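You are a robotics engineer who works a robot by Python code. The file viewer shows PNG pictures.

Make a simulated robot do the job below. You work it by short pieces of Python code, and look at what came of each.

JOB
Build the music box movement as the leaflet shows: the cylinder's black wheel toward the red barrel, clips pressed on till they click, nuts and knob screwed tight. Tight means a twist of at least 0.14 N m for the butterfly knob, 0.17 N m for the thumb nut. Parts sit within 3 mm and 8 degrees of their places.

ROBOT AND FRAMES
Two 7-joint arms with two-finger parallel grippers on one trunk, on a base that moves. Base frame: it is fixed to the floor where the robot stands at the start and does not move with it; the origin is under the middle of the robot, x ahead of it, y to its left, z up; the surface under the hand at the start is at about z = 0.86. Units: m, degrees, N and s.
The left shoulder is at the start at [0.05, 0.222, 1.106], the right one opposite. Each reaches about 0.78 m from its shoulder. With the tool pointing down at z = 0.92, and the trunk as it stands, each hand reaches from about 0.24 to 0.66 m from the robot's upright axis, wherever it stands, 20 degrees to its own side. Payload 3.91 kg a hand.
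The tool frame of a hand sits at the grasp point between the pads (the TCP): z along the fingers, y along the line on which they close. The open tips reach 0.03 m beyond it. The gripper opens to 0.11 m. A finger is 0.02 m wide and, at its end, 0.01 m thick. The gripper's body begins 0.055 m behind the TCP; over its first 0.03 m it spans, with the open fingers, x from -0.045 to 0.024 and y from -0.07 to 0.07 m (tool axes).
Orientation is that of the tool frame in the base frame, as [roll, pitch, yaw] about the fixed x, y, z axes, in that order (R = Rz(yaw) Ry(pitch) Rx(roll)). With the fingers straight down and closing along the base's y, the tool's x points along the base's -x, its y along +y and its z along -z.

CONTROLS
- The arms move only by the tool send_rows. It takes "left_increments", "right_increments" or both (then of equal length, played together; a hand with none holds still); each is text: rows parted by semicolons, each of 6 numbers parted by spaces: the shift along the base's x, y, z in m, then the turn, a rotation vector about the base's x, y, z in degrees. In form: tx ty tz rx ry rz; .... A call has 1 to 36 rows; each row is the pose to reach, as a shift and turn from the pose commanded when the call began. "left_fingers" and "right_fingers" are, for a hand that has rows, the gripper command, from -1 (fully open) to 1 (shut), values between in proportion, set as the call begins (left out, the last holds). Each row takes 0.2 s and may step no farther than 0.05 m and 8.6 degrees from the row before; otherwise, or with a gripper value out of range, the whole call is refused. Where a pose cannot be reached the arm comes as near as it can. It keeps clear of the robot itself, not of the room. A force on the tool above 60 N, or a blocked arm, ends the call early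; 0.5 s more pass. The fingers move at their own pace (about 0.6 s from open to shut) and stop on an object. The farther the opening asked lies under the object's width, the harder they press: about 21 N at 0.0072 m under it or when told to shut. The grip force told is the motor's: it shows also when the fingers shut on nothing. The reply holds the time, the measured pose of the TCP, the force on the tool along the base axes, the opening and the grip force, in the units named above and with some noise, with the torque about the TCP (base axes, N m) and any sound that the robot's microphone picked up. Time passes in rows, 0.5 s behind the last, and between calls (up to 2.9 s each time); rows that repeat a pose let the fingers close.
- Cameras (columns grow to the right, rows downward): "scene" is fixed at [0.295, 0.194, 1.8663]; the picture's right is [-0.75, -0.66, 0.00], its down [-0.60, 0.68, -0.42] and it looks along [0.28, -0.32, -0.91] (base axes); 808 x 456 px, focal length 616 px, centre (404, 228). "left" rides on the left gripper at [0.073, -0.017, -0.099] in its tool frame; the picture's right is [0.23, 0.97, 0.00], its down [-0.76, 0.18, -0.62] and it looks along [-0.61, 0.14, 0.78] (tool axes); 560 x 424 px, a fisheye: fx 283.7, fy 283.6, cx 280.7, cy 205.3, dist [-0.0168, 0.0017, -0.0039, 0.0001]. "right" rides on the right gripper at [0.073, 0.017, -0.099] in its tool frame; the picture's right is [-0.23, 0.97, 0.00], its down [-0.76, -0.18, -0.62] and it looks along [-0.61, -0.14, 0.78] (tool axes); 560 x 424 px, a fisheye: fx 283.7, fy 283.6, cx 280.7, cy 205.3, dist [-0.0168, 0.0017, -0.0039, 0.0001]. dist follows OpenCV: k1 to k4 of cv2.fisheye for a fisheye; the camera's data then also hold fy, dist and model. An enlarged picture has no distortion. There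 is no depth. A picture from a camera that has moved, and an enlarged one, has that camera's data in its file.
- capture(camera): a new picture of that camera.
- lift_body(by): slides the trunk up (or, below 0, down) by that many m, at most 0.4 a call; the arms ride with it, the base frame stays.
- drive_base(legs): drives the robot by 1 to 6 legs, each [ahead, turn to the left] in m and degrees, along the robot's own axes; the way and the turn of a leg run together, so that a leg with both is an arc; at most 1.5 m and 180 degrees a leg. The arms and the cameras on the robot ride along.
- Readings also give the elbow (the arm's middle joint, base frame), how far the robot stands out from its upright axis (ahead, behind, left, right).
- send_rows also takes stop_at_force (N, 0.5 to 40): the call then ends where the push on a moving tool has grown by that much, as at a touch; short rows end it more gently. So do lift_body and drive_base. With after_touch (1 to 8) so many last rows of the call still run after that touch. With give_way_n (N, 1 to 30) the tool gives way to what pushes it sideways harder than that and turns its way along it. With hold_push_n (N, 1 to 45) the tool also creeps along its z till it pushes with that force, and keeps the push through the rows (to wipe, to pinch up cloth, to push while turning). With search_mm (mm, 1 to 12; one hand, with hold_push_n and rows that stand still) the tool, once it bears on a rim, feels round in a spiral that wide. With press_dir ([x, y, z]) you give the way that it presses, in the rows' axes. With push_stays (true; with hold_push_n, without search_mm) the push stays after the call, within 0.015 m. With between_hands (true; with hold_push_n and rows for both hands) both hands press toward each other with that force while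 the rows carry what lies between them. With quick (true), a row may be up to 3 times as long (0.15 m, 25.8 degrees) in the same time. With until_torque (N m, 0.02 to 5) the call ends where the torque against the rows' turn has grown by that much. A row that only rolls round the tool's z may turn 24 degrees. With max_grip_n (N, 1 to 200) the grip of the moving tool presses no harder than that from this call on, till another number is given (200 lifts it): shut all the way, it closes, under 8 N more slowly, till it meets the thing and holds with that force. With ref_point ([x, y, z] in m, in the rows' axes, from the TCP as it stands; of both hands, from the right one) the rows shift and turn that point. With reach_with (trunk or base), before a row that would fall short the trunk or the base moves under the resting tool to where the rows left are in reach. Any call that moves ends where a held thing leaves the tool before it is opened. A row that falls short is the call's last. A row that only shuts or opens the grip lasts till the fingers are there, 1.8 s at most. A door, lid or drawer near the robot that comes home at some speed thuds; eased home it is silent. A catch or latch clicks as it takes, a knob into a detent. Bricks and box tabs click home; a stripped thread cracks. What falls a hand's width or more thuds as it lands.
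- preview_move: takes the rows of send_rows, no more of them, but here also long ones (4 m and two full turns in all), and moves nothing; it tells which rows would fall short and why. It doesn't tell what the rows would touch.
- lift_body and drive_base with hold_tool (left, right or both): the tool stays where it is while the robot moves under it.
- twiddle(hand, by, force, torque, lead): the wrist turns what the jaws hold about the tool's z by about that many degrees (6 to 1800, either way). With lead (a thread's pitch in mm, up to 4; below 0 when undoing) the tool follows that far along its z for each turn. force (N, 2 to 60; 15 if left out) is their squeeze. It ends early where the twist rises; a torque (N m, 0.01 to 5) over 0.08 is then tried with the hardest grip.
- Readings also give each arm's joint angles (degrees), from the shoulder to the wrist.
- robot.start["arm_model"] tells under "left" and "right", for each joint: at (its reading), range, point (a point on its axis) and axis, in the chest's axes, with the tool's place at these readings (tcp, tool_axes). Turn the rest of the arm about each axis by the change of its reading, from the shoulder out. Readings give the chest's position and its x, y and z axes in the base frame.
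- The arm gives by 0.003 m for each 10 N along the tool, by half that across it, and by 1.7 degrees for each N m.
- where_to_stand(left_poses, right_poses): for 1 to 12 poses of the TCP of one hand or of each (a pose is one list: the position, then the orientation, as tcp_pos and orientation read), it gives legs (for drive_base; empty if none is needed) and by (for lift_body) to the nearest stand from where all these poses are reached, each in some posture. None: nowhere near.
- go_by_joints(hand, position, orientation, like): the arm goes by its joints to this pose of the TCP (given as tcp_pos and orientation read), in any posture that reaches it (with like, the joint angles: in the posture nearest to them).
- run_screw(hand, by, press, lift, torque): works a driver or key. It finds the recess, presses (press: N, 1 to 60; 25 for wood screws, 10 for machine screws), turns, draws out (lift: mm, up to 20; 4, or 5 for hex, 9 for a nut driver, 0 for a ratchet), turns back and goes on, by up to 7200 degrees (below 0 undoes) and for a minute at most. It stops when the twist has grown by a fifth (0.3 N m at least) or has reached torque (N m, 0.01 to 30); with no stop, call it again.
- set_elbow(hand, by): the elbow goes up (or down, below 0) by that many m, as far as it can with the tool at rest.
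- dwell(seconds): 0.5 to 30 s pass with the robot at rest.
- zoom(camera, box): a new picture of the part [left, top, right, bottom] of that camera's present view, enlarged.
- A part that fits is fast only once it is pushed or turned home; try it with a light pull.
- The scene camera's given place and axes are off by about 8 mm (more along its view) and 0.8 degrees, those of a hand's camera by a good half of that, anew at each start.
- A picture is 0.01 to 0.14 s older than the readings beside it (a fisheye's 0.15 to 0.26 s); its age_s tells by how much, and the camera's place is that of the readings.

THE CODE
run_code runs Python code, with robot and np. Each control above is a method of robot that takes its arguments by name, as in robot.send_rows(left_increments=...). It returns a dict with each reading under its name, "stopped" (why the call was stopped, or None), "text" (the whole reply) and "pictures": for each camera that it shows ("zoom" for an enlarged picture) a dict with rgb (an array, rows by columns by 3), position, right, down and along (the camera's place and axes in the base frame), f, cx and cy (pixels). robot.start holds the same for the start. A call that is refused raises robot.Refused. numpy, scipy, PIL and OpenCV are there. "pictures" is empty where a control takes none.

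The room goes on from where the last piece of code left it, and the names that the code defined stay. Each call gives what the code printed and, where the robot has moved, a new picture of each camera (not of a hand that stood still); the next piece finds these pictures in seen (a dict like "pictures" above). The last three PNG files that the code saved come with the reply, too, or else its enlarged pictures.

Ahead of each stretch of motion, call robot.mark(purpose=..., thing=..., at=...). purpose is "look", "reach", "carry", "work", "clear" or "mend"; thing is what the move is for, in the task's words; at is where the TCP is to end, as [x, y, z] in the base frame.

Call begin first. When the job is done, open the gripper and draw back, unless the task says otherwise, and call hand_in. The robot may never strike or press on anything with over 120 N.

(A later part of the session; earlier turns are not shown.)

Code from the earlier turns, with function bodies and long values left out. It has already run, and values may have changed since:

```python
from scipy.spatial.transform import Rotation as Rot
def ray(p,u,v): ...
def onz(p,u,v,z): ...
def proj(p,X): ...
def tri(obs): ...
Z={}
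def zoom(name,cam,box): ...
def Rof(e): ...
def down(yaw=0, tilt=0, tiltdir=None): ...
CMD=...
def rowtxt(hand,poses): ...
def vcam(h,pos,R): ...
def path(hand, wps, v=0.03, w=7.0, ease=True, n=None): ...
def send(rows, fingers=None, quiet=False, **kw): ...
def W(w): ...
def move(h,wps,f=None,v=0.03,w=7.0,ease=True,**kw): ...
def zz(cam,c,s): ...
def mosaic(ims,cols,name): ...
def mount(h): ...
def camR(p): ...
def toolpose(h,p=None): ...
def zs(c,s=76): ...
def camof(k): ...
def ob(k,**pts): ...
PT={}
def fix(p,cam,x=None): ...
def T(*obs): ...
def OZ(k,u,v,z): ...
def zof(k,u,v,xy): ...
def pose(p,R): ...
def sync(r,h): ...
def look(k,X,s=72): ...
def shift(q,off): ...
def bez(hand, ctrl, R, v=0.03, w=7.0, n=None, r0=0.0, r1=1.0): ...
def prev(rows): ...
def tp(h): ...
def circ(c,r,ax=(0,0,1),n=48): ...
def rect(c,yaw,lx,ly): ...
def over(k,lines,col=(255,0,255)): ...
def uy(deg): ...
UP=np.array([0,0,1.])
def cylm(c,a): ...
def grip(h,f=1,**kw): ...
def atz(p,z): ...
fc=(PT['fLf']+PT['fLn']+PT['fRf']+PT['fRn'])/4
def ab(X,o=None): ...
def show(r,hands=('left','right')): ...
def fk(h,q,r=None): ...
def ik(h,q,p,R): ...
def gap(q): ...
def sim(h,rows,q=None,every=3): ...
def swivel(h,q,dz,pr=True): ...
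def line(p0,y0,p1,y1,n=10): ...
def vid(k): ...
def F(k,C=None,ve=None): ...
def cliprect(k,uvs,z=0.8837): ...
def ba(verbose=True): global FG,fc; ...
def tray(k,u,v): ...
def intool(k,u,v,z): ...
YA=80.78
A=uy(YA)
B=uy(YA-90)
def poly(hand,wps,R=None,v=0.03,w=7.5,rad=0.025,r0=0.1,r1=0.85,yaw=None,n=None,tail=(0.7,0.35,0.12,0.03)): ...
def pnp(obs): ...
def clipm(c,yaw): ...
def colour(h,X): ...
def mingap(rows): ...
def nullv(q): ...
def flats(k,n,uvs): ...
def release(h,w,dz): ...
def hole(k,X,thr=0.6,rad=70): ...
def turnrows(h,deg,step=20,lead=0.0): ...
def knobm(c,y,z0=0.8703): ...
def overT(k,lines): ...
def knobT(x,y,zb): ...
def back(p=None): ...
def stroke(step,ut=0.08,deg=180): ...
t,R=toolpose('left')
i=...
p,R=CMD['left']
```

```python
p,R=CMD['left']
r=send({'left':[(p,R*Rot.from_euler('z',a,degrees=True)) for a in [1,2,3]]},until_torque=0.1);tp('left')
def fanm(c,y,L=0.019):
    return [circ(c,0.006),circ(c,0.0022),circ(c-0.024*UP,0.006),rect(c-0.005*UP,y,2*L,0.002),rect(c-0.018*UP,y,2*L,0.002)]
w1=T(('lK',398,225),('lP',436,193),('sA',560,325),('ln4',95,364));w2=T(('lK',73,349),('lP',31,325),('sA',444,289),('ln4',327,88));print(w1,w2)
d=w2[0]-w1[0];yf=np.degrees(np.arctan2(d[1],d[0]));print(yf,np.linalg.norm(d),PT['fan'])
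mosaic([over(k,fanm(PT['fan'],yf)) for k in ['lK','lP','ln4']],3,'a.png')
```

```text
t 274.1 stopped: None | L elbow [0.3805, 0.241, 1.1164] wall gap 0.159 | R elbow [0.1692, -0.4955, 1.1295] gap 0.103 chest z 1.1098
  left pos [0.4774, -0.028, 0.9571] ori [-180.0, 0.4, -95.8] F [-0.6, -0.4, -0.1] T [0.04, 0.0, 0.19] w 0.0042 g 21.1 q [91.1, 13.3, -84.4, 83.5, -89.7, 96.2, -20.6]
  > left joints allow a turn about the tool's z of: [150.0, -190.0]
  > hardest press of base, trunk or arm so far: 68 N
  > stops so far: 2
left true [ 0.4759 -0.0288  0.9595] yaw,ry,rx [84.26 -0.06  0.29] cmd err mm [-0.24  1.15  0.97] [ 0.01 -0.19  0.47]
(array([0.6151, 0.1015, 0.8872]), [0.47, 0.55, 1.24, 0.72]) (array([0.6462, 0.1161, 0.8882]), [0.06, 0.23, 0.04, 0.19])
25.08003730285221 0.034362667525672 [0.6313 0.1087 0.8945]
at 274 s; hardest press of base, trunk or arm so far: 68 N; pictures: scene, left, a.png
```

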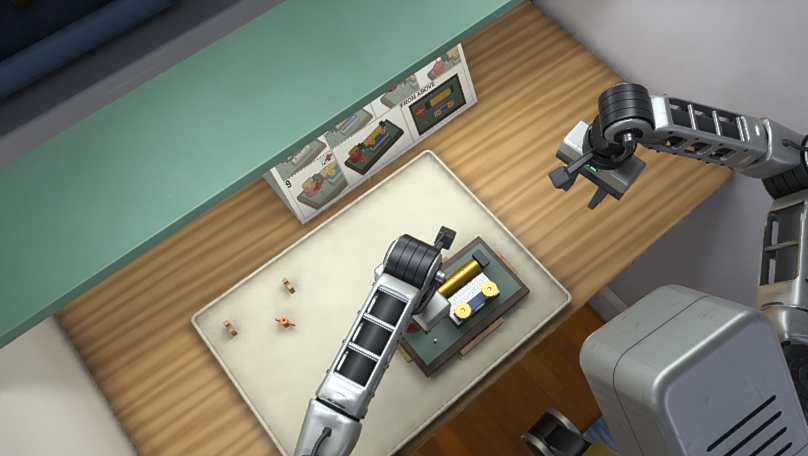

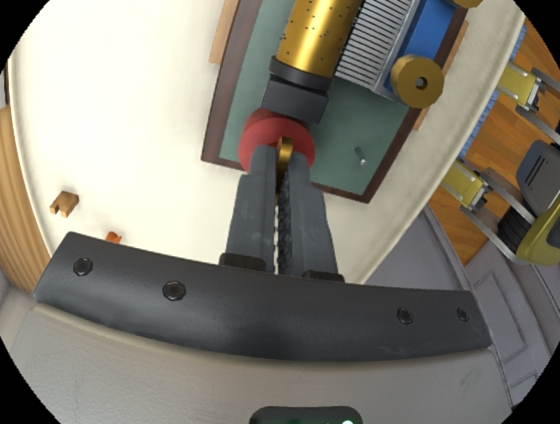

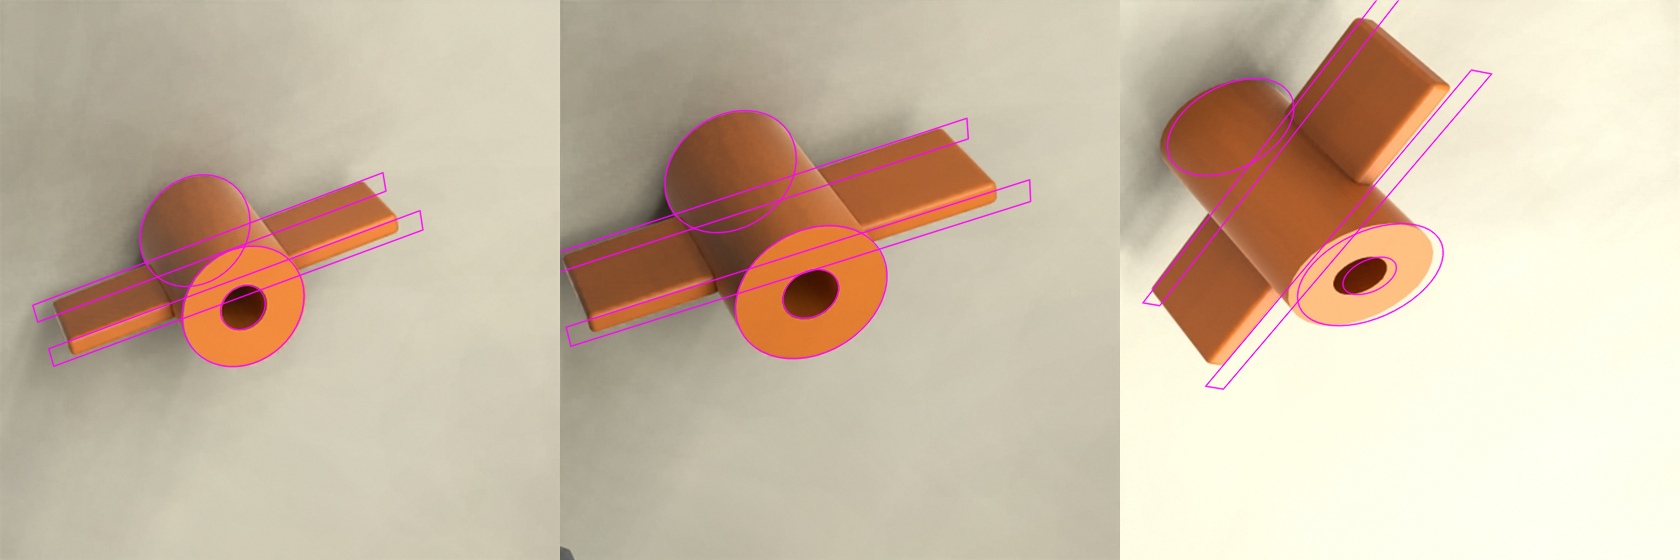

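```python
p,R=CMD['left']
r=send({'left':[(p,R*Rot.from_euler('z',a,degrees=True)) for a in [1.2,2.4,3.5,3.5,3.5]]},until_torque=0.1);tp('left')
mosaic([look('lr3',PT['pin'],50),look('lr4',PT['studL'],60),look('lr5',PT['gNL'],56)],3,'a.png')
```

```text
t 275.1 stopped: None | L elbow [0.3805, 0.241, 1.1164] wall gap 0.159 | R elbow [0.1692, -0.4955, 1.1295] gap 0.103 chest z 1.1098
  left pos [0.4774, -0.028, 0.9571] ori [179.9, 0.4, -99.2] F [-0.6, -0.1, 0.0] T [-0.01, 0.0, 0.22] w 0.0042 g 20.7 q [91.1, 13.4, -84.4, 83.5, -89.7, 96.2, -23.8]
  > left joints allow a turn about the tool's z of: [140.0, -190.0]
  > hardest press of base, trunk or arm so far: 68 N
  > stops so far: 2
left true [ 0.4755 -0.0299  0.9582] yaw,ry,rx [81.06 -0.06  0.26] cmd err mm [-0.68  0.01 -0.27] [-0.02 -0.19  0.77]
lr3 f 2089.0 {'gNL': (267.8, 537.2), 'pin': (267.8, 288.5)}
lr4 f 1553.9 {'studL': (240.4, 318.1), 'nutLtop': (256.1, 325.1)}
lr5 f 2089.0 {'gNL': (264.9, 286.0), 'pin': (264.9, 37.3)}
at 275 s; hardest press of base, trunk or arm so far: 68 N; pictures: scene, left, a.png
```

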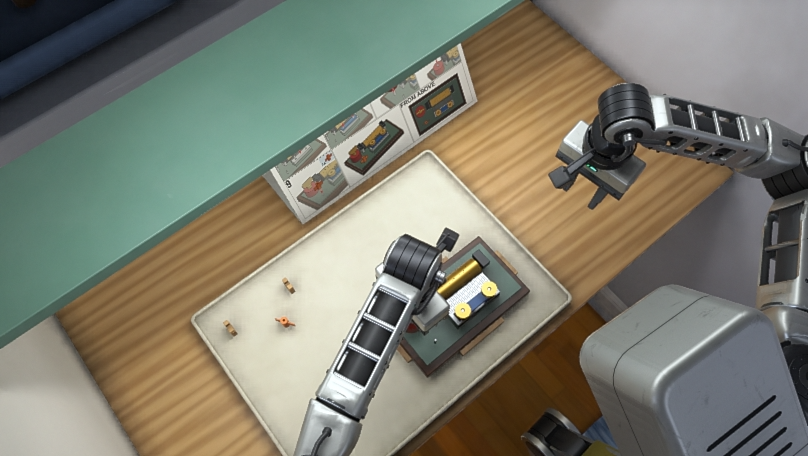

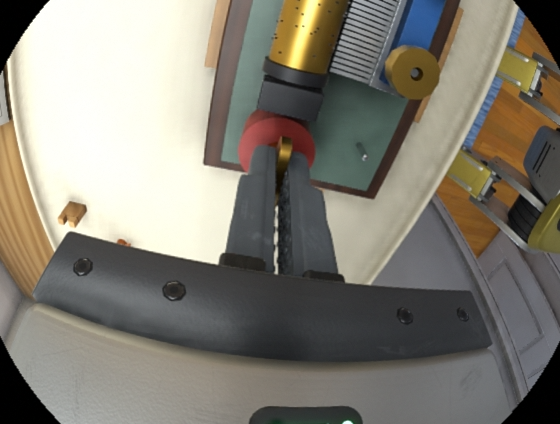

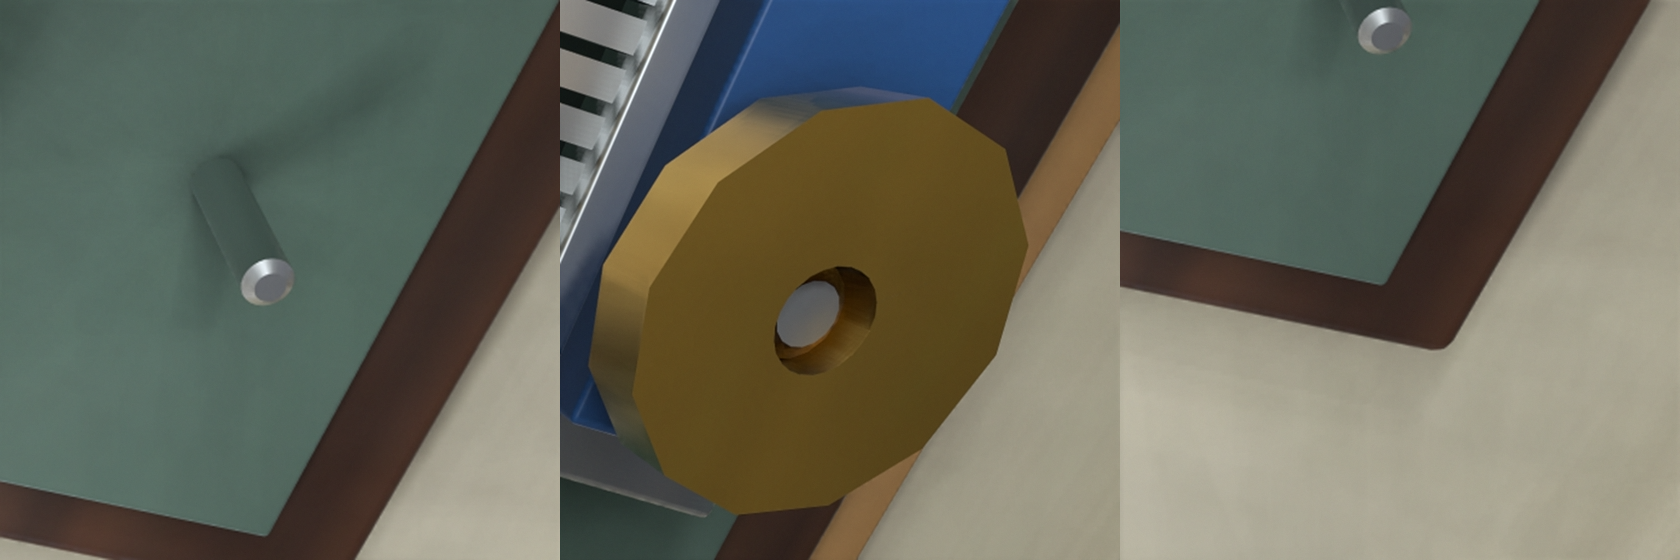

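```python
orr=[('lr3','pin',269.5,287),('lr4','studL',248,314),('lr5','gNL',264,285.5)];t,R=pnp(orr);print(t)
CMD['left']=[t,Rot.from_euler('z',-0.4,degrees=True)*R]
robot.mark(purpose='clear',thing='butterfly knob',at=list(t+0.03*UP))
r=release('left',0.028,0.03)
gf=atz(PT['fan'],0.906)
rows={'left':poly('left',[atz(gf,0.98),atz(gf,0.93)],down(yf),r0=0.1,r1=0.85,rad=0.04,tail=(0.8,0.5,0.25,0.08,0.03))}
assert mingap(rows['left'])>0.025;prev(rows)
robot.mark(purpose='reach',thing='orange fan',at=list(gf))
r=send(rows);tp('left')
def fanm(c,y,L=0.017):
    return [circ(c,0.006),circ(c,0.0022),circ(c-0.024*UP,0.006),rect(c-0.006*UP,y,2*L,0.002)]
look('ls1',PT['fan']-0.006*UP,90)
mosaic([over('ls1',fanm(PT['fan'],yf)),look('ls2',PT['restRn'],60)],2,'a.png');mosaic([look('sM',fc-0.02*B+0.03*A,90)],1,'b.png')
```

```text
pnp shift mm [-0.09  0.46 -0.6 ] [0.05 0.05 0.11] res [0.1 0.5 0.5]
[ 0.4754 -0.0295  0.9576]
t 276.7 stopped: None | L elbow [0.3807, 0.2422, 1.1343] wall gap 0.158 | R elbow [0.1692, -0.4955, 1.1295] gap 0.103 chest z 1.1098
  left pos [0.4755, -0.0288, 0.9889] ori [-180.0, 0.3, -99.6] F [0.4, 0.3, 0.0] T [0.0, 0.02, -0.01] w 0.0282 g 0.1 q [94.0, 12.9, -82.5, 82.5, -87.3, 99.1, -24.6]
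  > left joints allow a turn about the tool's z of: [140.0, -200.0]
  > hardest press of base, trunk or arm so far: 68 N
  > stops so far: 2
min wall gap 0.131 q min [  89.   13.  -86.   45.  -93.   93. -121.] max [ 94.  18. -83.  82. -87.  99. -25.]
every row is in reach
t 279.9 stopped: None | L elbow [0.3843, 0.2536, 1.11] wall gap 0.146 | R elbow [0.1692, -0.4955, 1.1295] gap 0.103 chest z 1.1098
  left pos [0.6311, 0.1104, 0.9308] ori [180.0, 0.0, -155.0] F [0.1, 0.8, 0.2] T [0.01, -0.03, 0.0] w 0.0282 g 0.1 q [89.4, 15.6, -85.7, 44.5, -93.2, 92.6, -121.3]
  > left joints allow a turn about the tool's z of: [50.0, -290.0]
  > hardest press of base, trunk or arm so far: 68 N
  > stops so far: 2
left true [0.632  0.1091 0.9327] yaw,ry,rx [24.96  0.1  -0.05] cmd err mm [0.68 0.48 2.65] [-0.05  0.1  -0.12]
ls1 f 1656.9 {'fan': (277.6, 322.3)}
ls2 f 2089.0 {'restRf': (187.7, 426.1), 'restRn': (303.9, 296.9)}
sM f 3122.4 {'arbor': (216.0, 299.5), 'fLf': (280.0, 217.7), 'fLn': (309.9, 251.8), 'fRf': (552.5, 2.1), 'fRn': (582.6, 34.2), 'gNR': (774.2, 159.9), 'pin': (339.0, 425.4), 'studL': (476.6, 276.7), 'studR': (609.8, 168.2), 'nutLtop': (477.3, 274.4)}
at 280 s; hardest press of base, trunk or arm so far: 68 N; pictures: scene, left, a.png, b.png
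```

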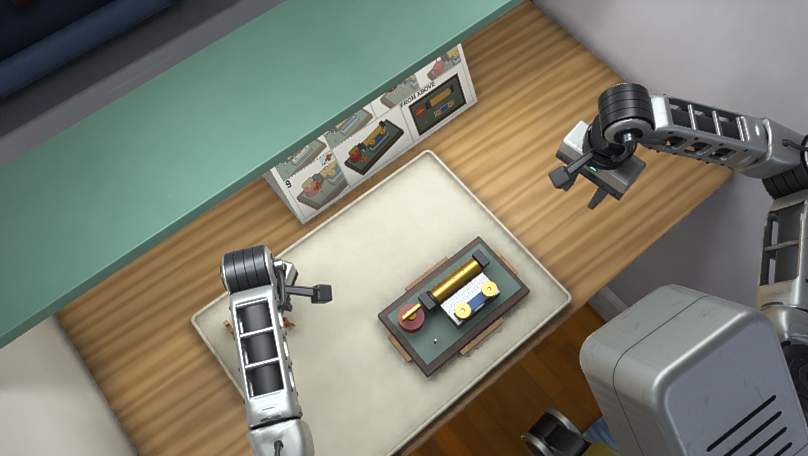

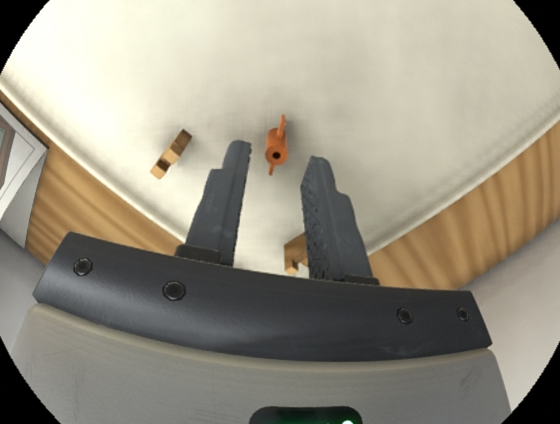

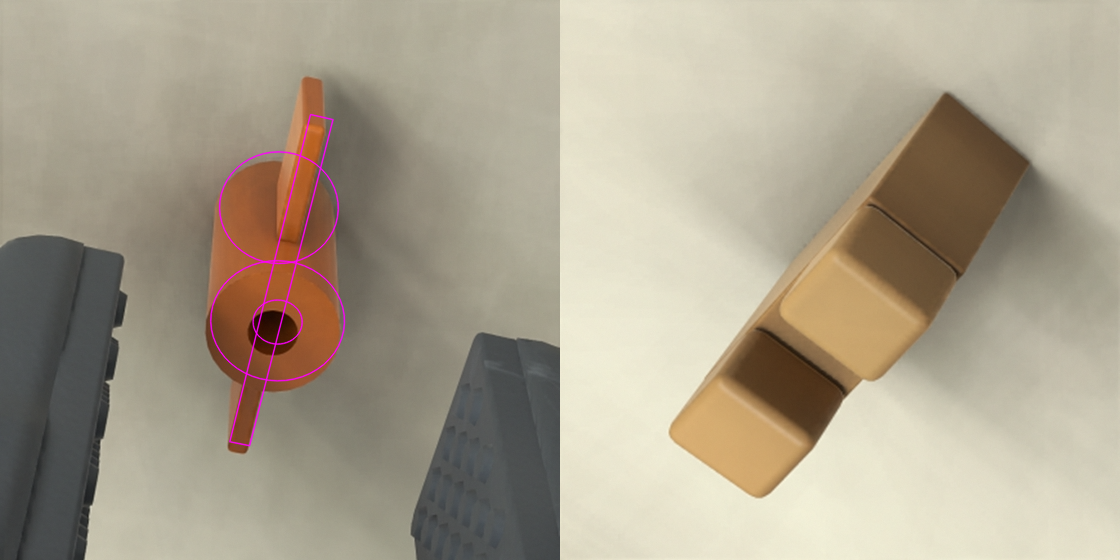

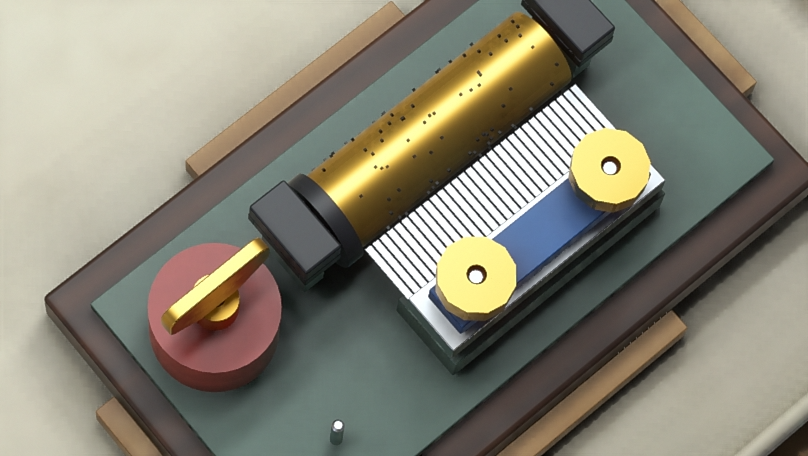

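```python
t,R=pnp([('ls1','fan',273,332),('ls2','restRn',296,311),('ls2','restRf',179,438)]);print(t,CMD['left'][0])
CMD['left'][0]=0.3*CMD['left'][0]+0.7*t
r=send({'left':poly('left',[gf],down(yf),v=0.012,tail=(0.7,0.35,0.1,0.03))},quiet=True)
px=colour('left',PT['fan']+0.004*uy(yf+90));print(px);assert px[0]>1.3*px[1]
r=grip('left');tp('left')
def fanT(x,y,zt,a=0): return [circ([x,y,zt],0.006),circ([x,y,zt],0.0022),circ([x,y,zt+0.024],0.006),rect([x,y,zt+0.006],a,0.034,0.002)]
look('ls3',PT['fan']-0.006*UP,90)
mosaic([overT('ls3',fanT(0,0,0.0115)),Z['ls3']['rgb'],look('ls4',PT['restRn'],60)],3,'a.png')
```

```text
pnp shift mm [-0.67  0.   -0.88] [ 0.01  0.   -0.  ] res [0.1 0.4 0.3]
[0.6313 0.1091 0.9318] [0.6313 0.1087 0.93  ]
[132  70  27]
t 282.0 stopped: None | L elbow [0.3812, 0.2519, 1.0977] wall gap 0.148 | R elbow [0.1692, -0.4955, 1.1295] gap 0.103 chest z 1.1098
  left pos [0.6317, 0.1111, 0.9038] ori [180.0, 0.0, -155.0] F [-0.3, 0.5, 0.3] T [0.01, 0.02, 0.01] w 0.0108 g 20.9 q [87.0, 15.6, -86.3, 44.5, -93.9, 90.0, -121.2]
  > left joints allow a turn about the tool's z of: [50.0, -290.0]
  > hardest press of base, trunk or arm so far: 68 N
  > stops so far: 2
left true [0.6305 0.1082 0.905 ] yaw,ry,rx [25.02  0.12  0.01] cmd err mm [-0.81 -0.45 -1.02] [ 0.01  0.12 -0.06]
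ls3 f 1708.7 {'fan': (279.0, 328.4)}
ls4 f 2060.4 {'restRf': (175.1, 430.0), 'restRn': (302.2, 292.5)}
at 282 s; hardest press of base, trunk or arm so far: 68 N; pictures: scene, left, a.png
```

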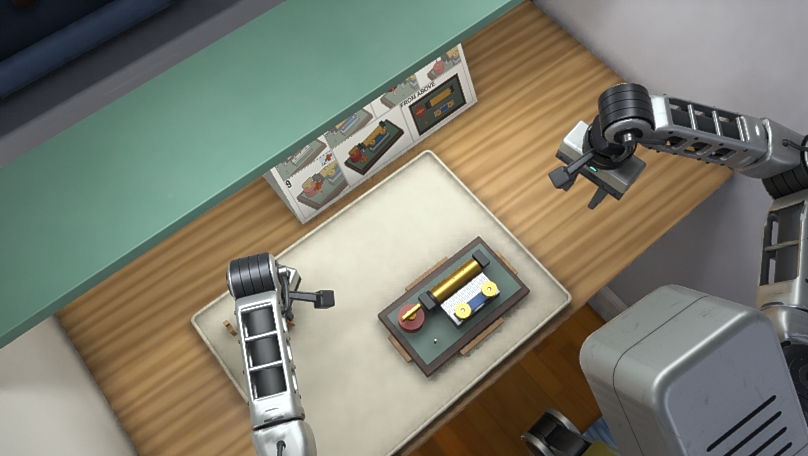

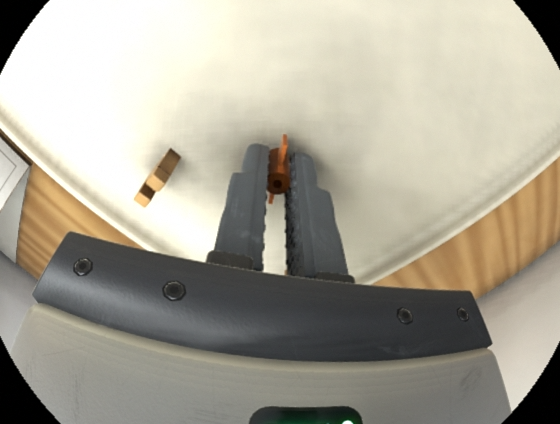

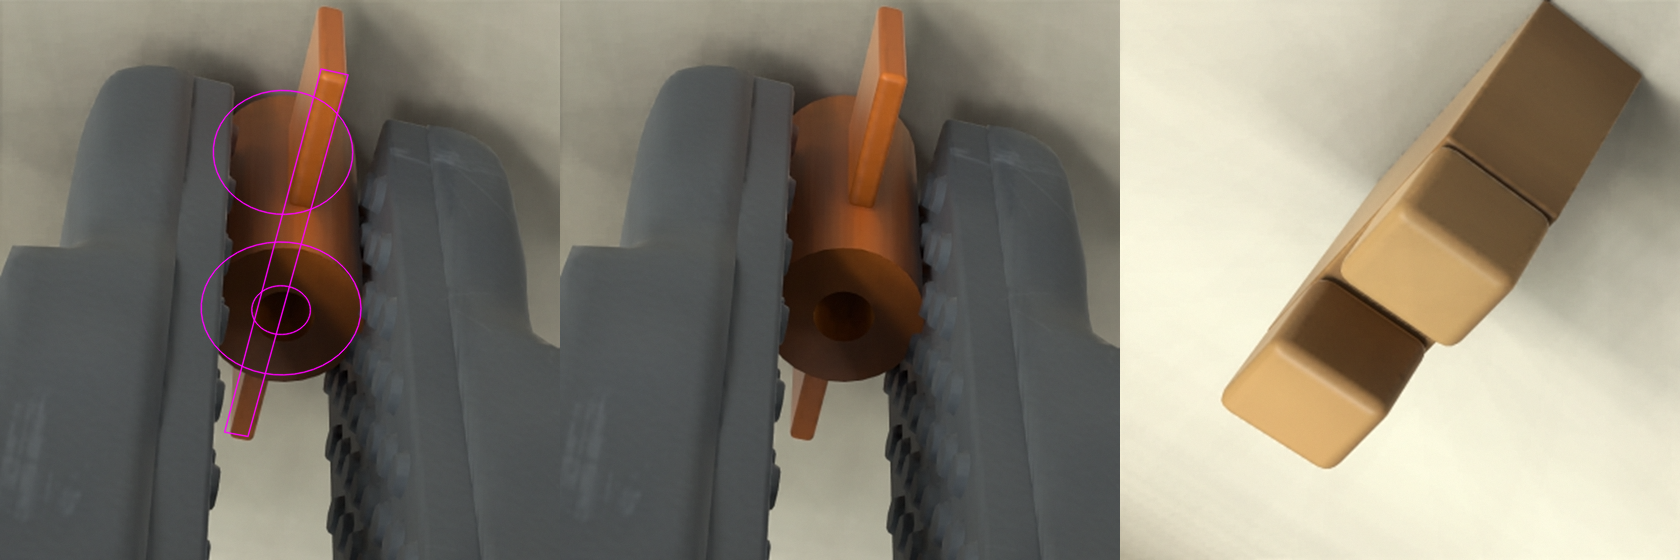

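```python
t,R=pnp([('ls3','fan',283.5,316.5),('ls4','restRn',305,278),('ls4','restRf',182,407)]);print(t,CMD['left'][0])
zt=0.0101;hf=intool('ls3',283.5,316.5,zt);w=intool('ls3',332,75,zt+0.006)-intool('ls3',242,438,zt+0.006);wa=np.degrees(np.arctan2(w[1],w[0]));print(hf,wa)
CMD['left'][0][2]=0.905
R=down(YA+wa);tgt=atz(PT['pin']-R.apply(hf),0.960);p=CMD['left'][0]
print('wing dir',np.degrees(np.arctan2(*R.apply(-w)[[1,0]])))
rows={'left':poly('left',[p+0.035*UP,[0.57,0.08,0.99],atz(tgt,0.995),tgt],R,rad=0.035,tail=(0.8,0.6,0.45,0.3,0.15,0.06,0.02))}
assert mingap(rows['left'])>0.025;prev(rows)
robot.mark(purpose='carry',thing='orange fan',at=list(atz(tgt,0.927)))
r=send(rows);t,R=tp('left');print(ab(t),ab(PT['pin']))
look('lt1',t-0.028*UP,90)
mosaic([overT('lt1',fanT(hf[0],hf[1],zt,wa)),look('lt3',PT['pin'],50),look('lt4',PT['studL'],60),look('lt5',PT['gNL'],56)],2,'a.png')
```

```text
pnp shift mm [0.74 0.23 0.68] [-0.04 -0.07  0.08] res [0.6 1.3 1.7]
[0.6312 0.1084 0.9057] [0.6313 0.1087 0.906 ]
[0.0004 0.0001 0.0101] -1.1307871797158993
wing dir 80.78
min wall gap 0.109 q min [  88.   16.  -86.   45.  -94.   91. -120.] max [ 94.  23. -82.  97. -85. 100. -15.]
every row is in reach
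t 285.6 stopped: None | L elbow [0.384, 0.2598, 1.1169] wall gap 0.140 | R elbow [0.1692, -0.4955, 1.1295] gap 0.103 chest z 1.1098
  left pos [0.4246, -0.025, 0.9596] ori [179.8, 0.1, -100.7] F [0.4, 0.4, -0.5] T [-0.02, 0.01, -0.01] w 0.0108 g 20.6 q [91.1, 16.4, -83.8, 96.3, -88.1, 96.5, -15.5]
  > left joints allow a turn about the tool's z of: [150.0, -190.0]
  > hardest press of base, trunk or arm so far: 68 N
  > stops so far: 2
left true [ 0.4238 -0.0256  0.9616] yaw,ry,rx [79.54  0.13  0.  ] cmd err mm [0.51 1.09 1.61] [ 0.    0.13 -0.11]
[ 86.68 -53.59 961.61] [ 85.1  -54.02 910.64]
lt1 f 1691.9 {'gNL': (402.0, 369.4), 'pin': (291.2, 148.6)}
lt3 f 2089.0 {'gNL': (414.6, 559.8), 'pin': (277.8, 287.2)}
lt4 f 1763.9 {'studL': (273.6, 303.3), 'nutLtop': (275.9, 308.0)}
lt5 f 2089.0 {'gNL': (278.7, 285.7), 'pin': (141.9, 13.1)}
at 286 s; hardest press of base, trunk or arm so far: 68 N; pictures: scene, left, a.png
```

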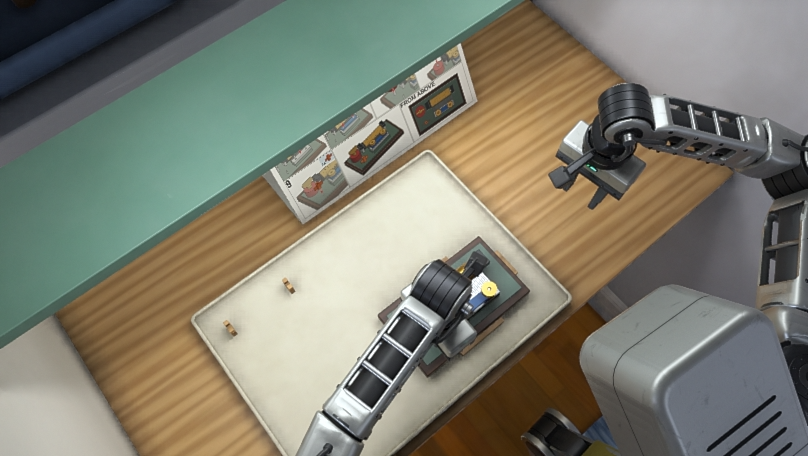

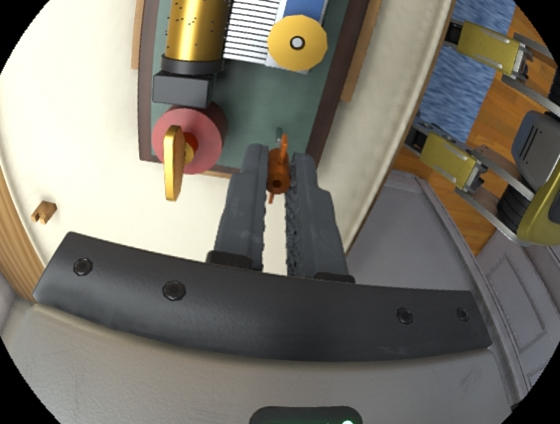

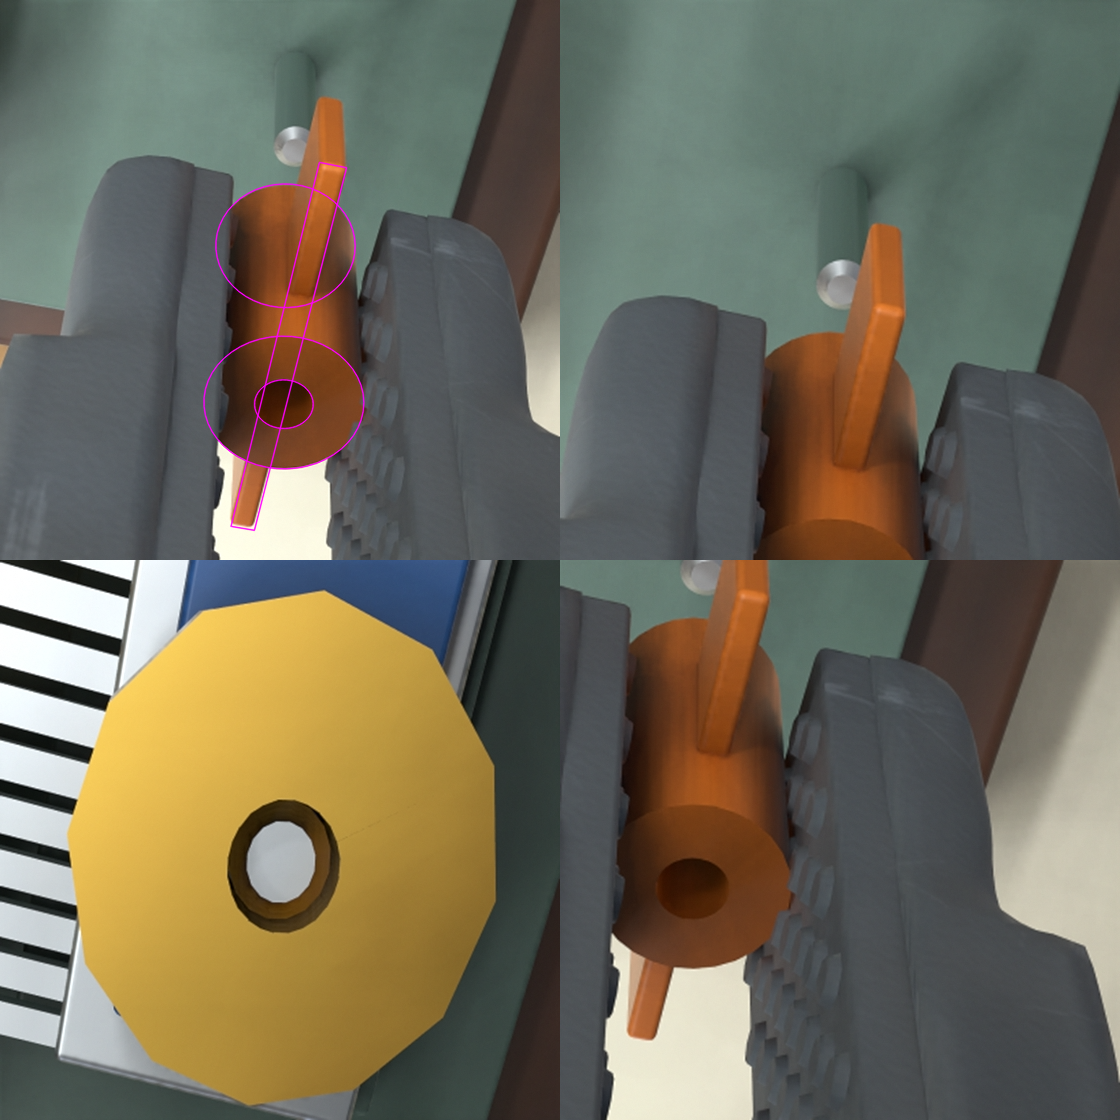

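```python
t,R=pnp([('lt3','pin',281,286),('lt4','studL',281,302)]);X=t+R.apply(hf+[0,0,0.0243]);print(ab(X),ab(PT['pin']),ab(CMD['left'][0]))
e=PT['pin']-X;e[2]=0;assert np.linalg.norm(e)<0.0025
CMD['left'][0][2]=t[2];p=CMD['left'][0]+0.8*e;R=CMD['left'][1]
r=send({'left':[(atz(p,z),R) for z in [0.958,0.954,0.950,0.9475,0.946,0.9445,0.943,0.940,0.936,0.932,0.929,0.9275,0.926,0.9245]]},stop_at_force=3);t,R=tp('left');print(ab(t+R.apply(hf+[0,0,0.0243])))
look('lu1',t-0.02*UP,90)
mosaic([overT('lu1',fanT(hf[0],hf[1],zt,wa)),look('lu4',PT['studL'],60)],2,'a.png')
```

```text
pnp shift mm [0.32 0.09 0.01] [0.01 0.02 0.05] res [0.3 0.3]
[ 86.39 -53.48 927.22] [ 85.1  -54.02 910.64] [ 85.53 -53.92 960.  ]
t 288.5 stopped: stopped in row 12 (left hand): the force on the tool changed by as much as was asked; the commanded pose now lies on the row's line, as far along as the tool got | L elbow [0.385, 0.2576, 1.106] wall gap 0.142 | R elbow [0.1692, -0.4955, 1.1295] gap 0.103 chest z 1.1098
  left pos [0.4234, -0.027, 0.9294] ori [179.8, 0.1, -100.7] F [1.1, 0.5, 0.6] T [-0.03, -0.01, -0.01] w 0.0108 g 21.1 q [88.1, 16.5, -86.1, 97.0, -91.2, 93.6, -15.2]
  > left joints allow a turn about the tool's z of: [150.0, -190.0]
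  > hardest press of base, trunk or arm so far: 68 N
  > stops so far: 2
  > stopped in row 12 (left hand): the force on the tool changed by as much as was asked; the commanded pose now lies on the row's line, as far along as the tool got
left true [ 0.4234 -0.0273  0.9302] yaw,ry,rx [79.45  0.07  0.04] cmd err mm [0. 0. 0.] [0. 0. 0.]
[ 84.49 -53.84 895.75]
lu1 f 1703.9 {'gNL': (414.0, 504.4), 'pin': (285.1, 294.2)}
lu4 f 1873.9 {'studL': (269.9, 301.7), 'nutLtop': (273.5, 311.4)}
at 289 s; hardest press of base, trunk or arm so far: 68 N; pictures: scene, left, a.png
```

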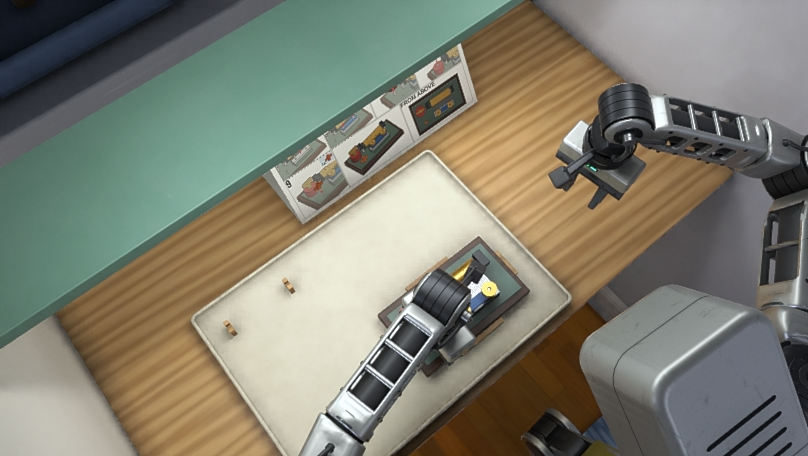

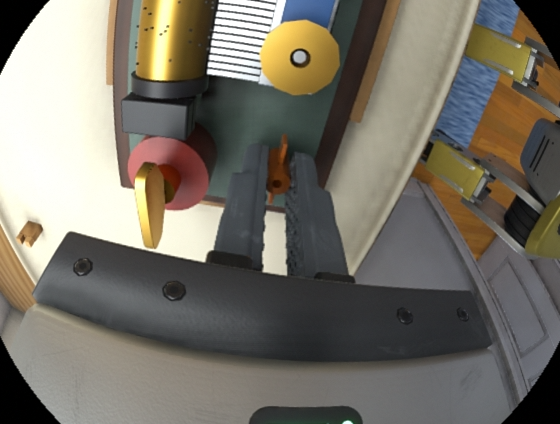

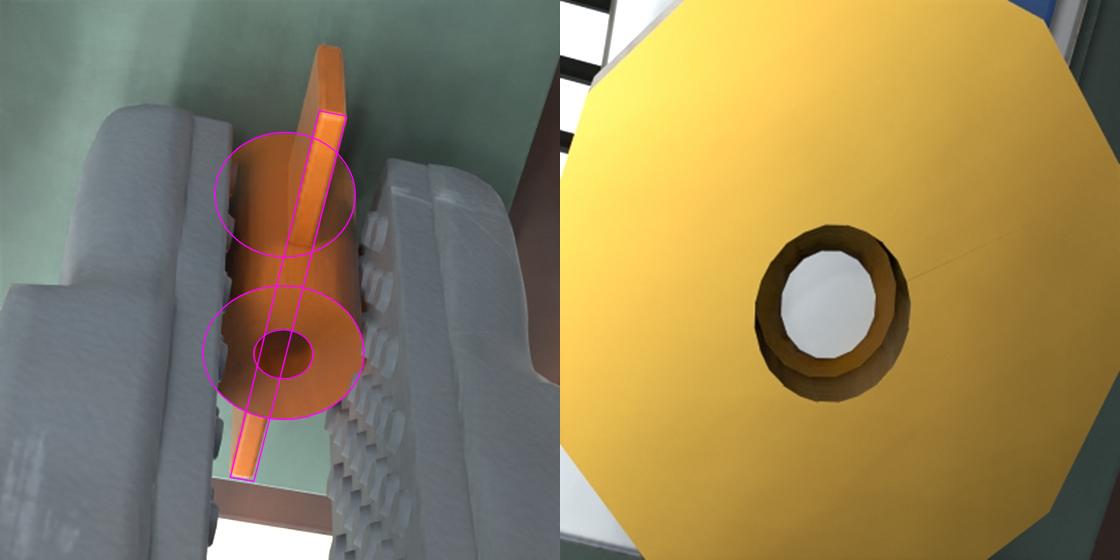

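```python
robot.mark(purpose='work',thing='orange fan',at=list(atz(CMD['left'][0],0.927)))
p,R=CMD['left']
r=send({'left':[(p-d*UP,R) for d in [0.001,0.002,0.003,0.004,0.005]]},stop_at_force=12);t,R=tp('left');print(ab(t+R.apply(hf+[0,0,0.0243])))
look('lu1',t-0.02*UP,90);PT['knobtop']=atz(PT['arbor'],0.9468)
mosaic([overT('lu1',fanT(hf[0],hf[1],zt,wa)),look('lu4',PT['studL'],60),look('lu5',PT['restRn'],40)],3,'a.png')
```

```text
t 289.7 stopped: None | L elbow [0.3836, 0.2523, 1.0996] wall gap 0.147 | R elbow [0.1692, -0.4955, 1.1295] gap 0.103 chest z 1.1099
  left pos [0.4246, -0.0266, 0.9268] ori [180.0, 0.3, -100.7] F [2.0, 3.4, 4.7] T [0.02, -0.01, 0.01] w 0.0108 g 21.0 q [88.0, 16.4, -86.4, 97.1, -91.6, 93.5, -15.0]
  > left joints allow a turn about the tool's z of: [150.0, -190.0]
  > hardest press of base, trunk or arm so far: 68 N
  > stops so far: 2
left true [ 0.4216 -0.0272  0.9282] yaw,ry,rx [79.4  -0.02  0.15] cmd err mm [-1.77  0.1   3.05] [ 0.12 -0.09 -0.06]
[ 84.38 -55.56 893.8 ]
lu1 f 1703.9 {'gNL': (398.5, 514.4), 'pin': (262.8, 305.2)}
lu4 f 1888.7 {'studL': (269.5, 303.9), 'nutLtop': (272.2, 314.1)}
lu5 f 1276.5 {'restRf': (193.9, 257.9), 'restRn': (311.3, 266.5)}
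at 290 s; hardest press of base, trunk or arm so far: 68 N; pictures: scene, a.png
```

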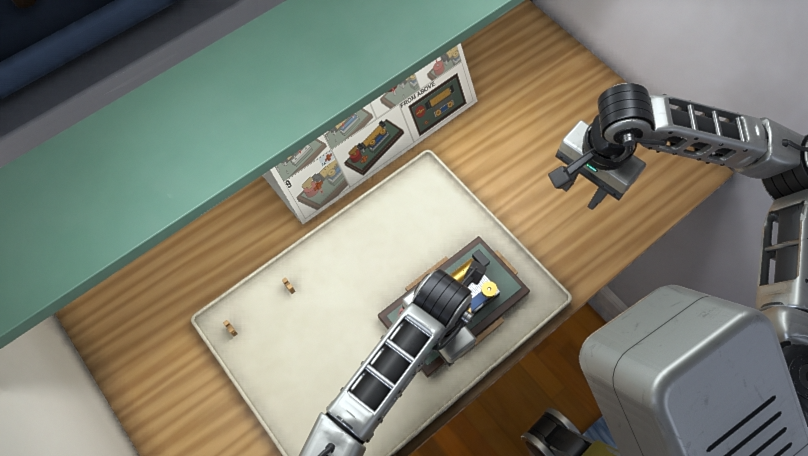

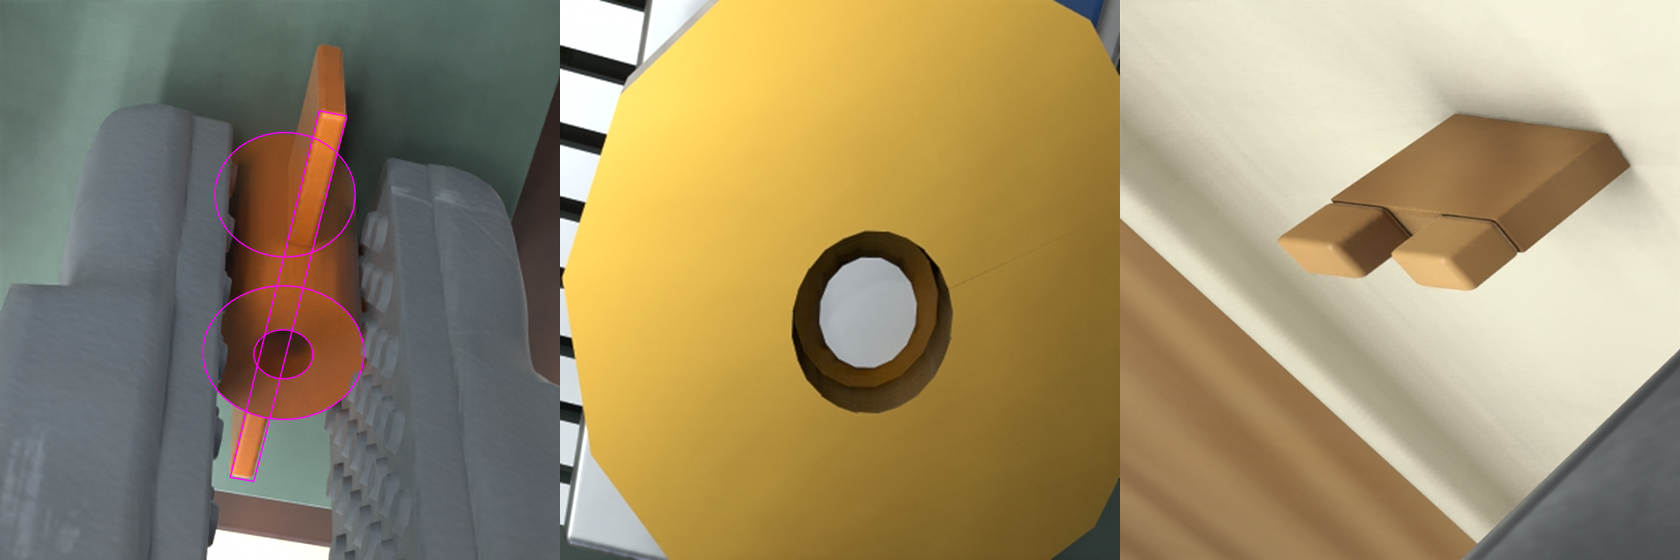

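```python
p,R=CMD['left'];p=p+[0.0003,0.0005,0];Z['lu4a']=Z['lu4']
r=send({'left':[(p-d*UP,R) for d in [0.001,0.002,0.002]]},stop_at_force=12);t,R=tp('left');print(ab(t+R.apply(hf+[0,0,0.0243])))
look('lu2',t-0.02*UP,90);print([(Z[k]['f'],Z[k]['cx'],Z[k]['cy']) for k in ['lu1','lu2']])
mosaic([overT('lu2',fanT(hf[0],hf[1],zt,wa)),look('lu4',PT['studL'],60)],2,'a.png');print([(Z[k]['f'],Z[k]['cx'],Z[k]['cy']) for k in ['lu4a','lu4']])
```

```text
t 290.5 stopped: None | L elbow [0.3808, 0.2576, 1.0998] wall gap 0.143 | R elbow [0.1692, -0.4955, 1.1295] gap 0.103 chest z 1.1099
  left pos [0.4246, -0.0265, 0.9268] ori [-179.9, 0.1, -100.8] F [0.2, 1.6, 8.7] T [0.01, -0.01, 0.01] w 0.0108 g 21.6 q [87.9, 16.5, -86.3, 97.1, -91.6, 93.3, -15.1]
  > left joints allow a turn about the tool's z of: [150.0, -190.0]
  > hardest press of base, trunk or arm so far: 68 N
  > stops so far: 2
left true [ 0.4234 -0.0273  0.9282] yaw,ry,rx [79.35 -0.07 -0.03] cmd err mm [-0.22 -0.52  5.  ] [-0.07 -0.14 -0.1 ]
[ 84.46 -53.67 893.75]
lu2 f 1703.9 {'gNL': (417.4, 517.9), 'pin': (286.5, 308.4)}
[(1703.9, 303.2, 482.4), (1703.9, 303.2, 482.4)]
lu4 f 1882.8 {'studL': (272.2, 300.4), 'nutLtop': (275.9, 310.4)}
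[(1888.7, 167.1, 1400.7), (1882.8, 127.9, 1389.3)]
at 291 s; hardest press of base, trunk or arm so far: 68 N; pictures: scene, a.png
```

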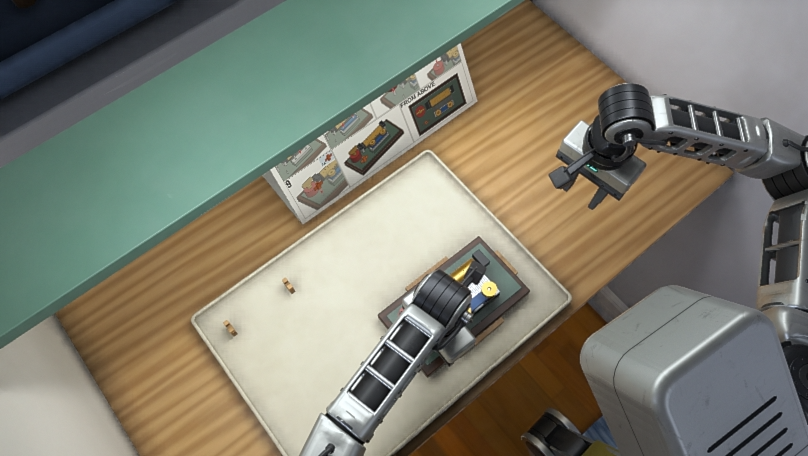

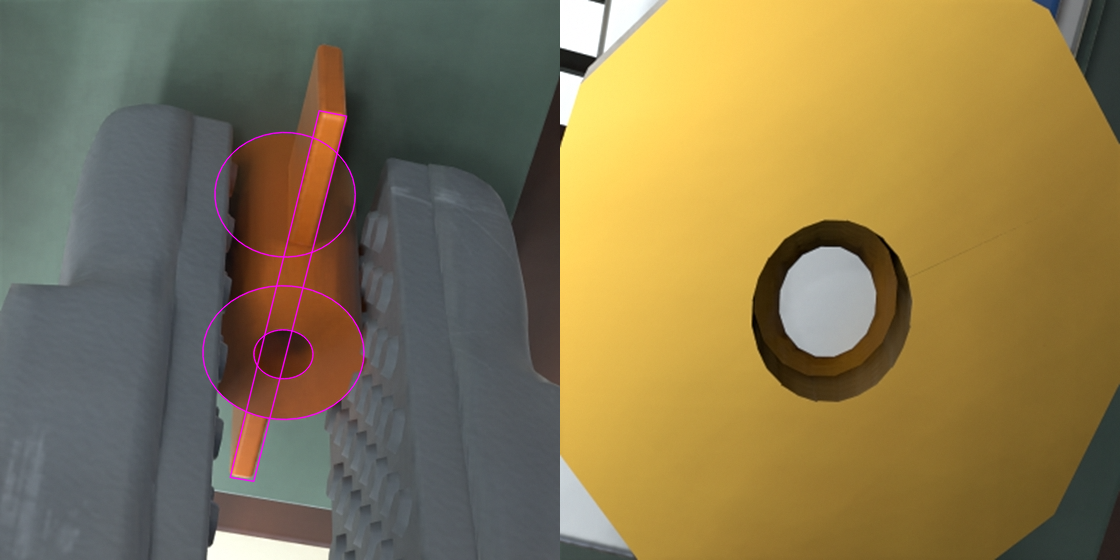

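```python
p,R=CMD['left'];end=np.array([0.45,0.06,1.07])
robot.mark(purpose='clear',thing='orange fan',at=list(end))
pre=[(p+0.0035*UP,R),(p+0.004*UP,R),(p+0.004*UP,R)]
keep=CMD['left'];CMD['left']=[p+0.004*UP,R];rest=poly('left',[atz(p,1.02),end],R,rad=0.03);CMD['left']=keep
rows={'left':pre+rest};assert mingap(rows['left'])>0.04;prev(rows)
r=send(rows,{'left':W(0.02)});tp('left')
mosaic([look('sZ',fc-0.022*B+0.025*A,100)],1,'a.png')
mosaic([look('lv1',PT['pin'],64),look('lv2',PT['arbor'],76),look('lv3',PT['studL'],100)],3,'b.png')
```

```text
min wall gap 0.080 q min [ 88.  16. -86.  95. -92.  93. -25.] max [101.  28. -75.  97. -78. 109. -15.]
every row is in reach
t 293.6 stopped: None | L elbow [0.3492, 0.3244, 1.1978] wall gap 0.082 | R elbow [0.1711, -0.4961, 1.1257] gap 0.103 chest z 1.1101
  left pos [0.449, 0.0592, 1.0698] ori [-179.9, 0.1, -100.8] F [0.2, 0.0, -1.1] T [0.02, -0.01, -0.02] w 0.02 g 0.0 q [108.9, 29.5, -86.4, 95.6, -72.1, 100.9, -27.3]
  > left joints allow a turn about the tool's z of: [140.0, -230.0]
  > hardest press of base, trunk or arm so far: 68 N
  > stops so far: 2
left true [0.4489 0.0598 1.0705] yaw,ry,rx [79.28  0.   -0.01] cmd err mm [-1.1  -0.18  0.48] [-0.05 -0.07 -0.17]
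sZ f 2810.2 {'arbor': (221.1, 296.9), 'fLf': (278.7, 223.3), 'fLn': (305.7, 254.1), 'fRf': (524.0, 29.3), 'fRn': (551.1, 58.2), 'gNR': (723.5, 171.3), 'pin': (331.9, 410.3), 'studL': (455.7, 276.5), 'studR': (575.5, 178.8), 'nutLtop': (456.3, 274.4), 'knobtop': (221.5, 279.6)}
lv1 f 1512.9 {'gNL': (323.6, 369.2), 'pin': (274.5, 39.3)}
lv2 f 1309.9 {}
lv3 f 1008.5 {'gNL': (242.9, 275.8), 'pin': (210.2, 55.8)}
at 294 s; hardest press of base, trunk or arm so far: 68 N; pictures: scene, left, a.png, b.png
```

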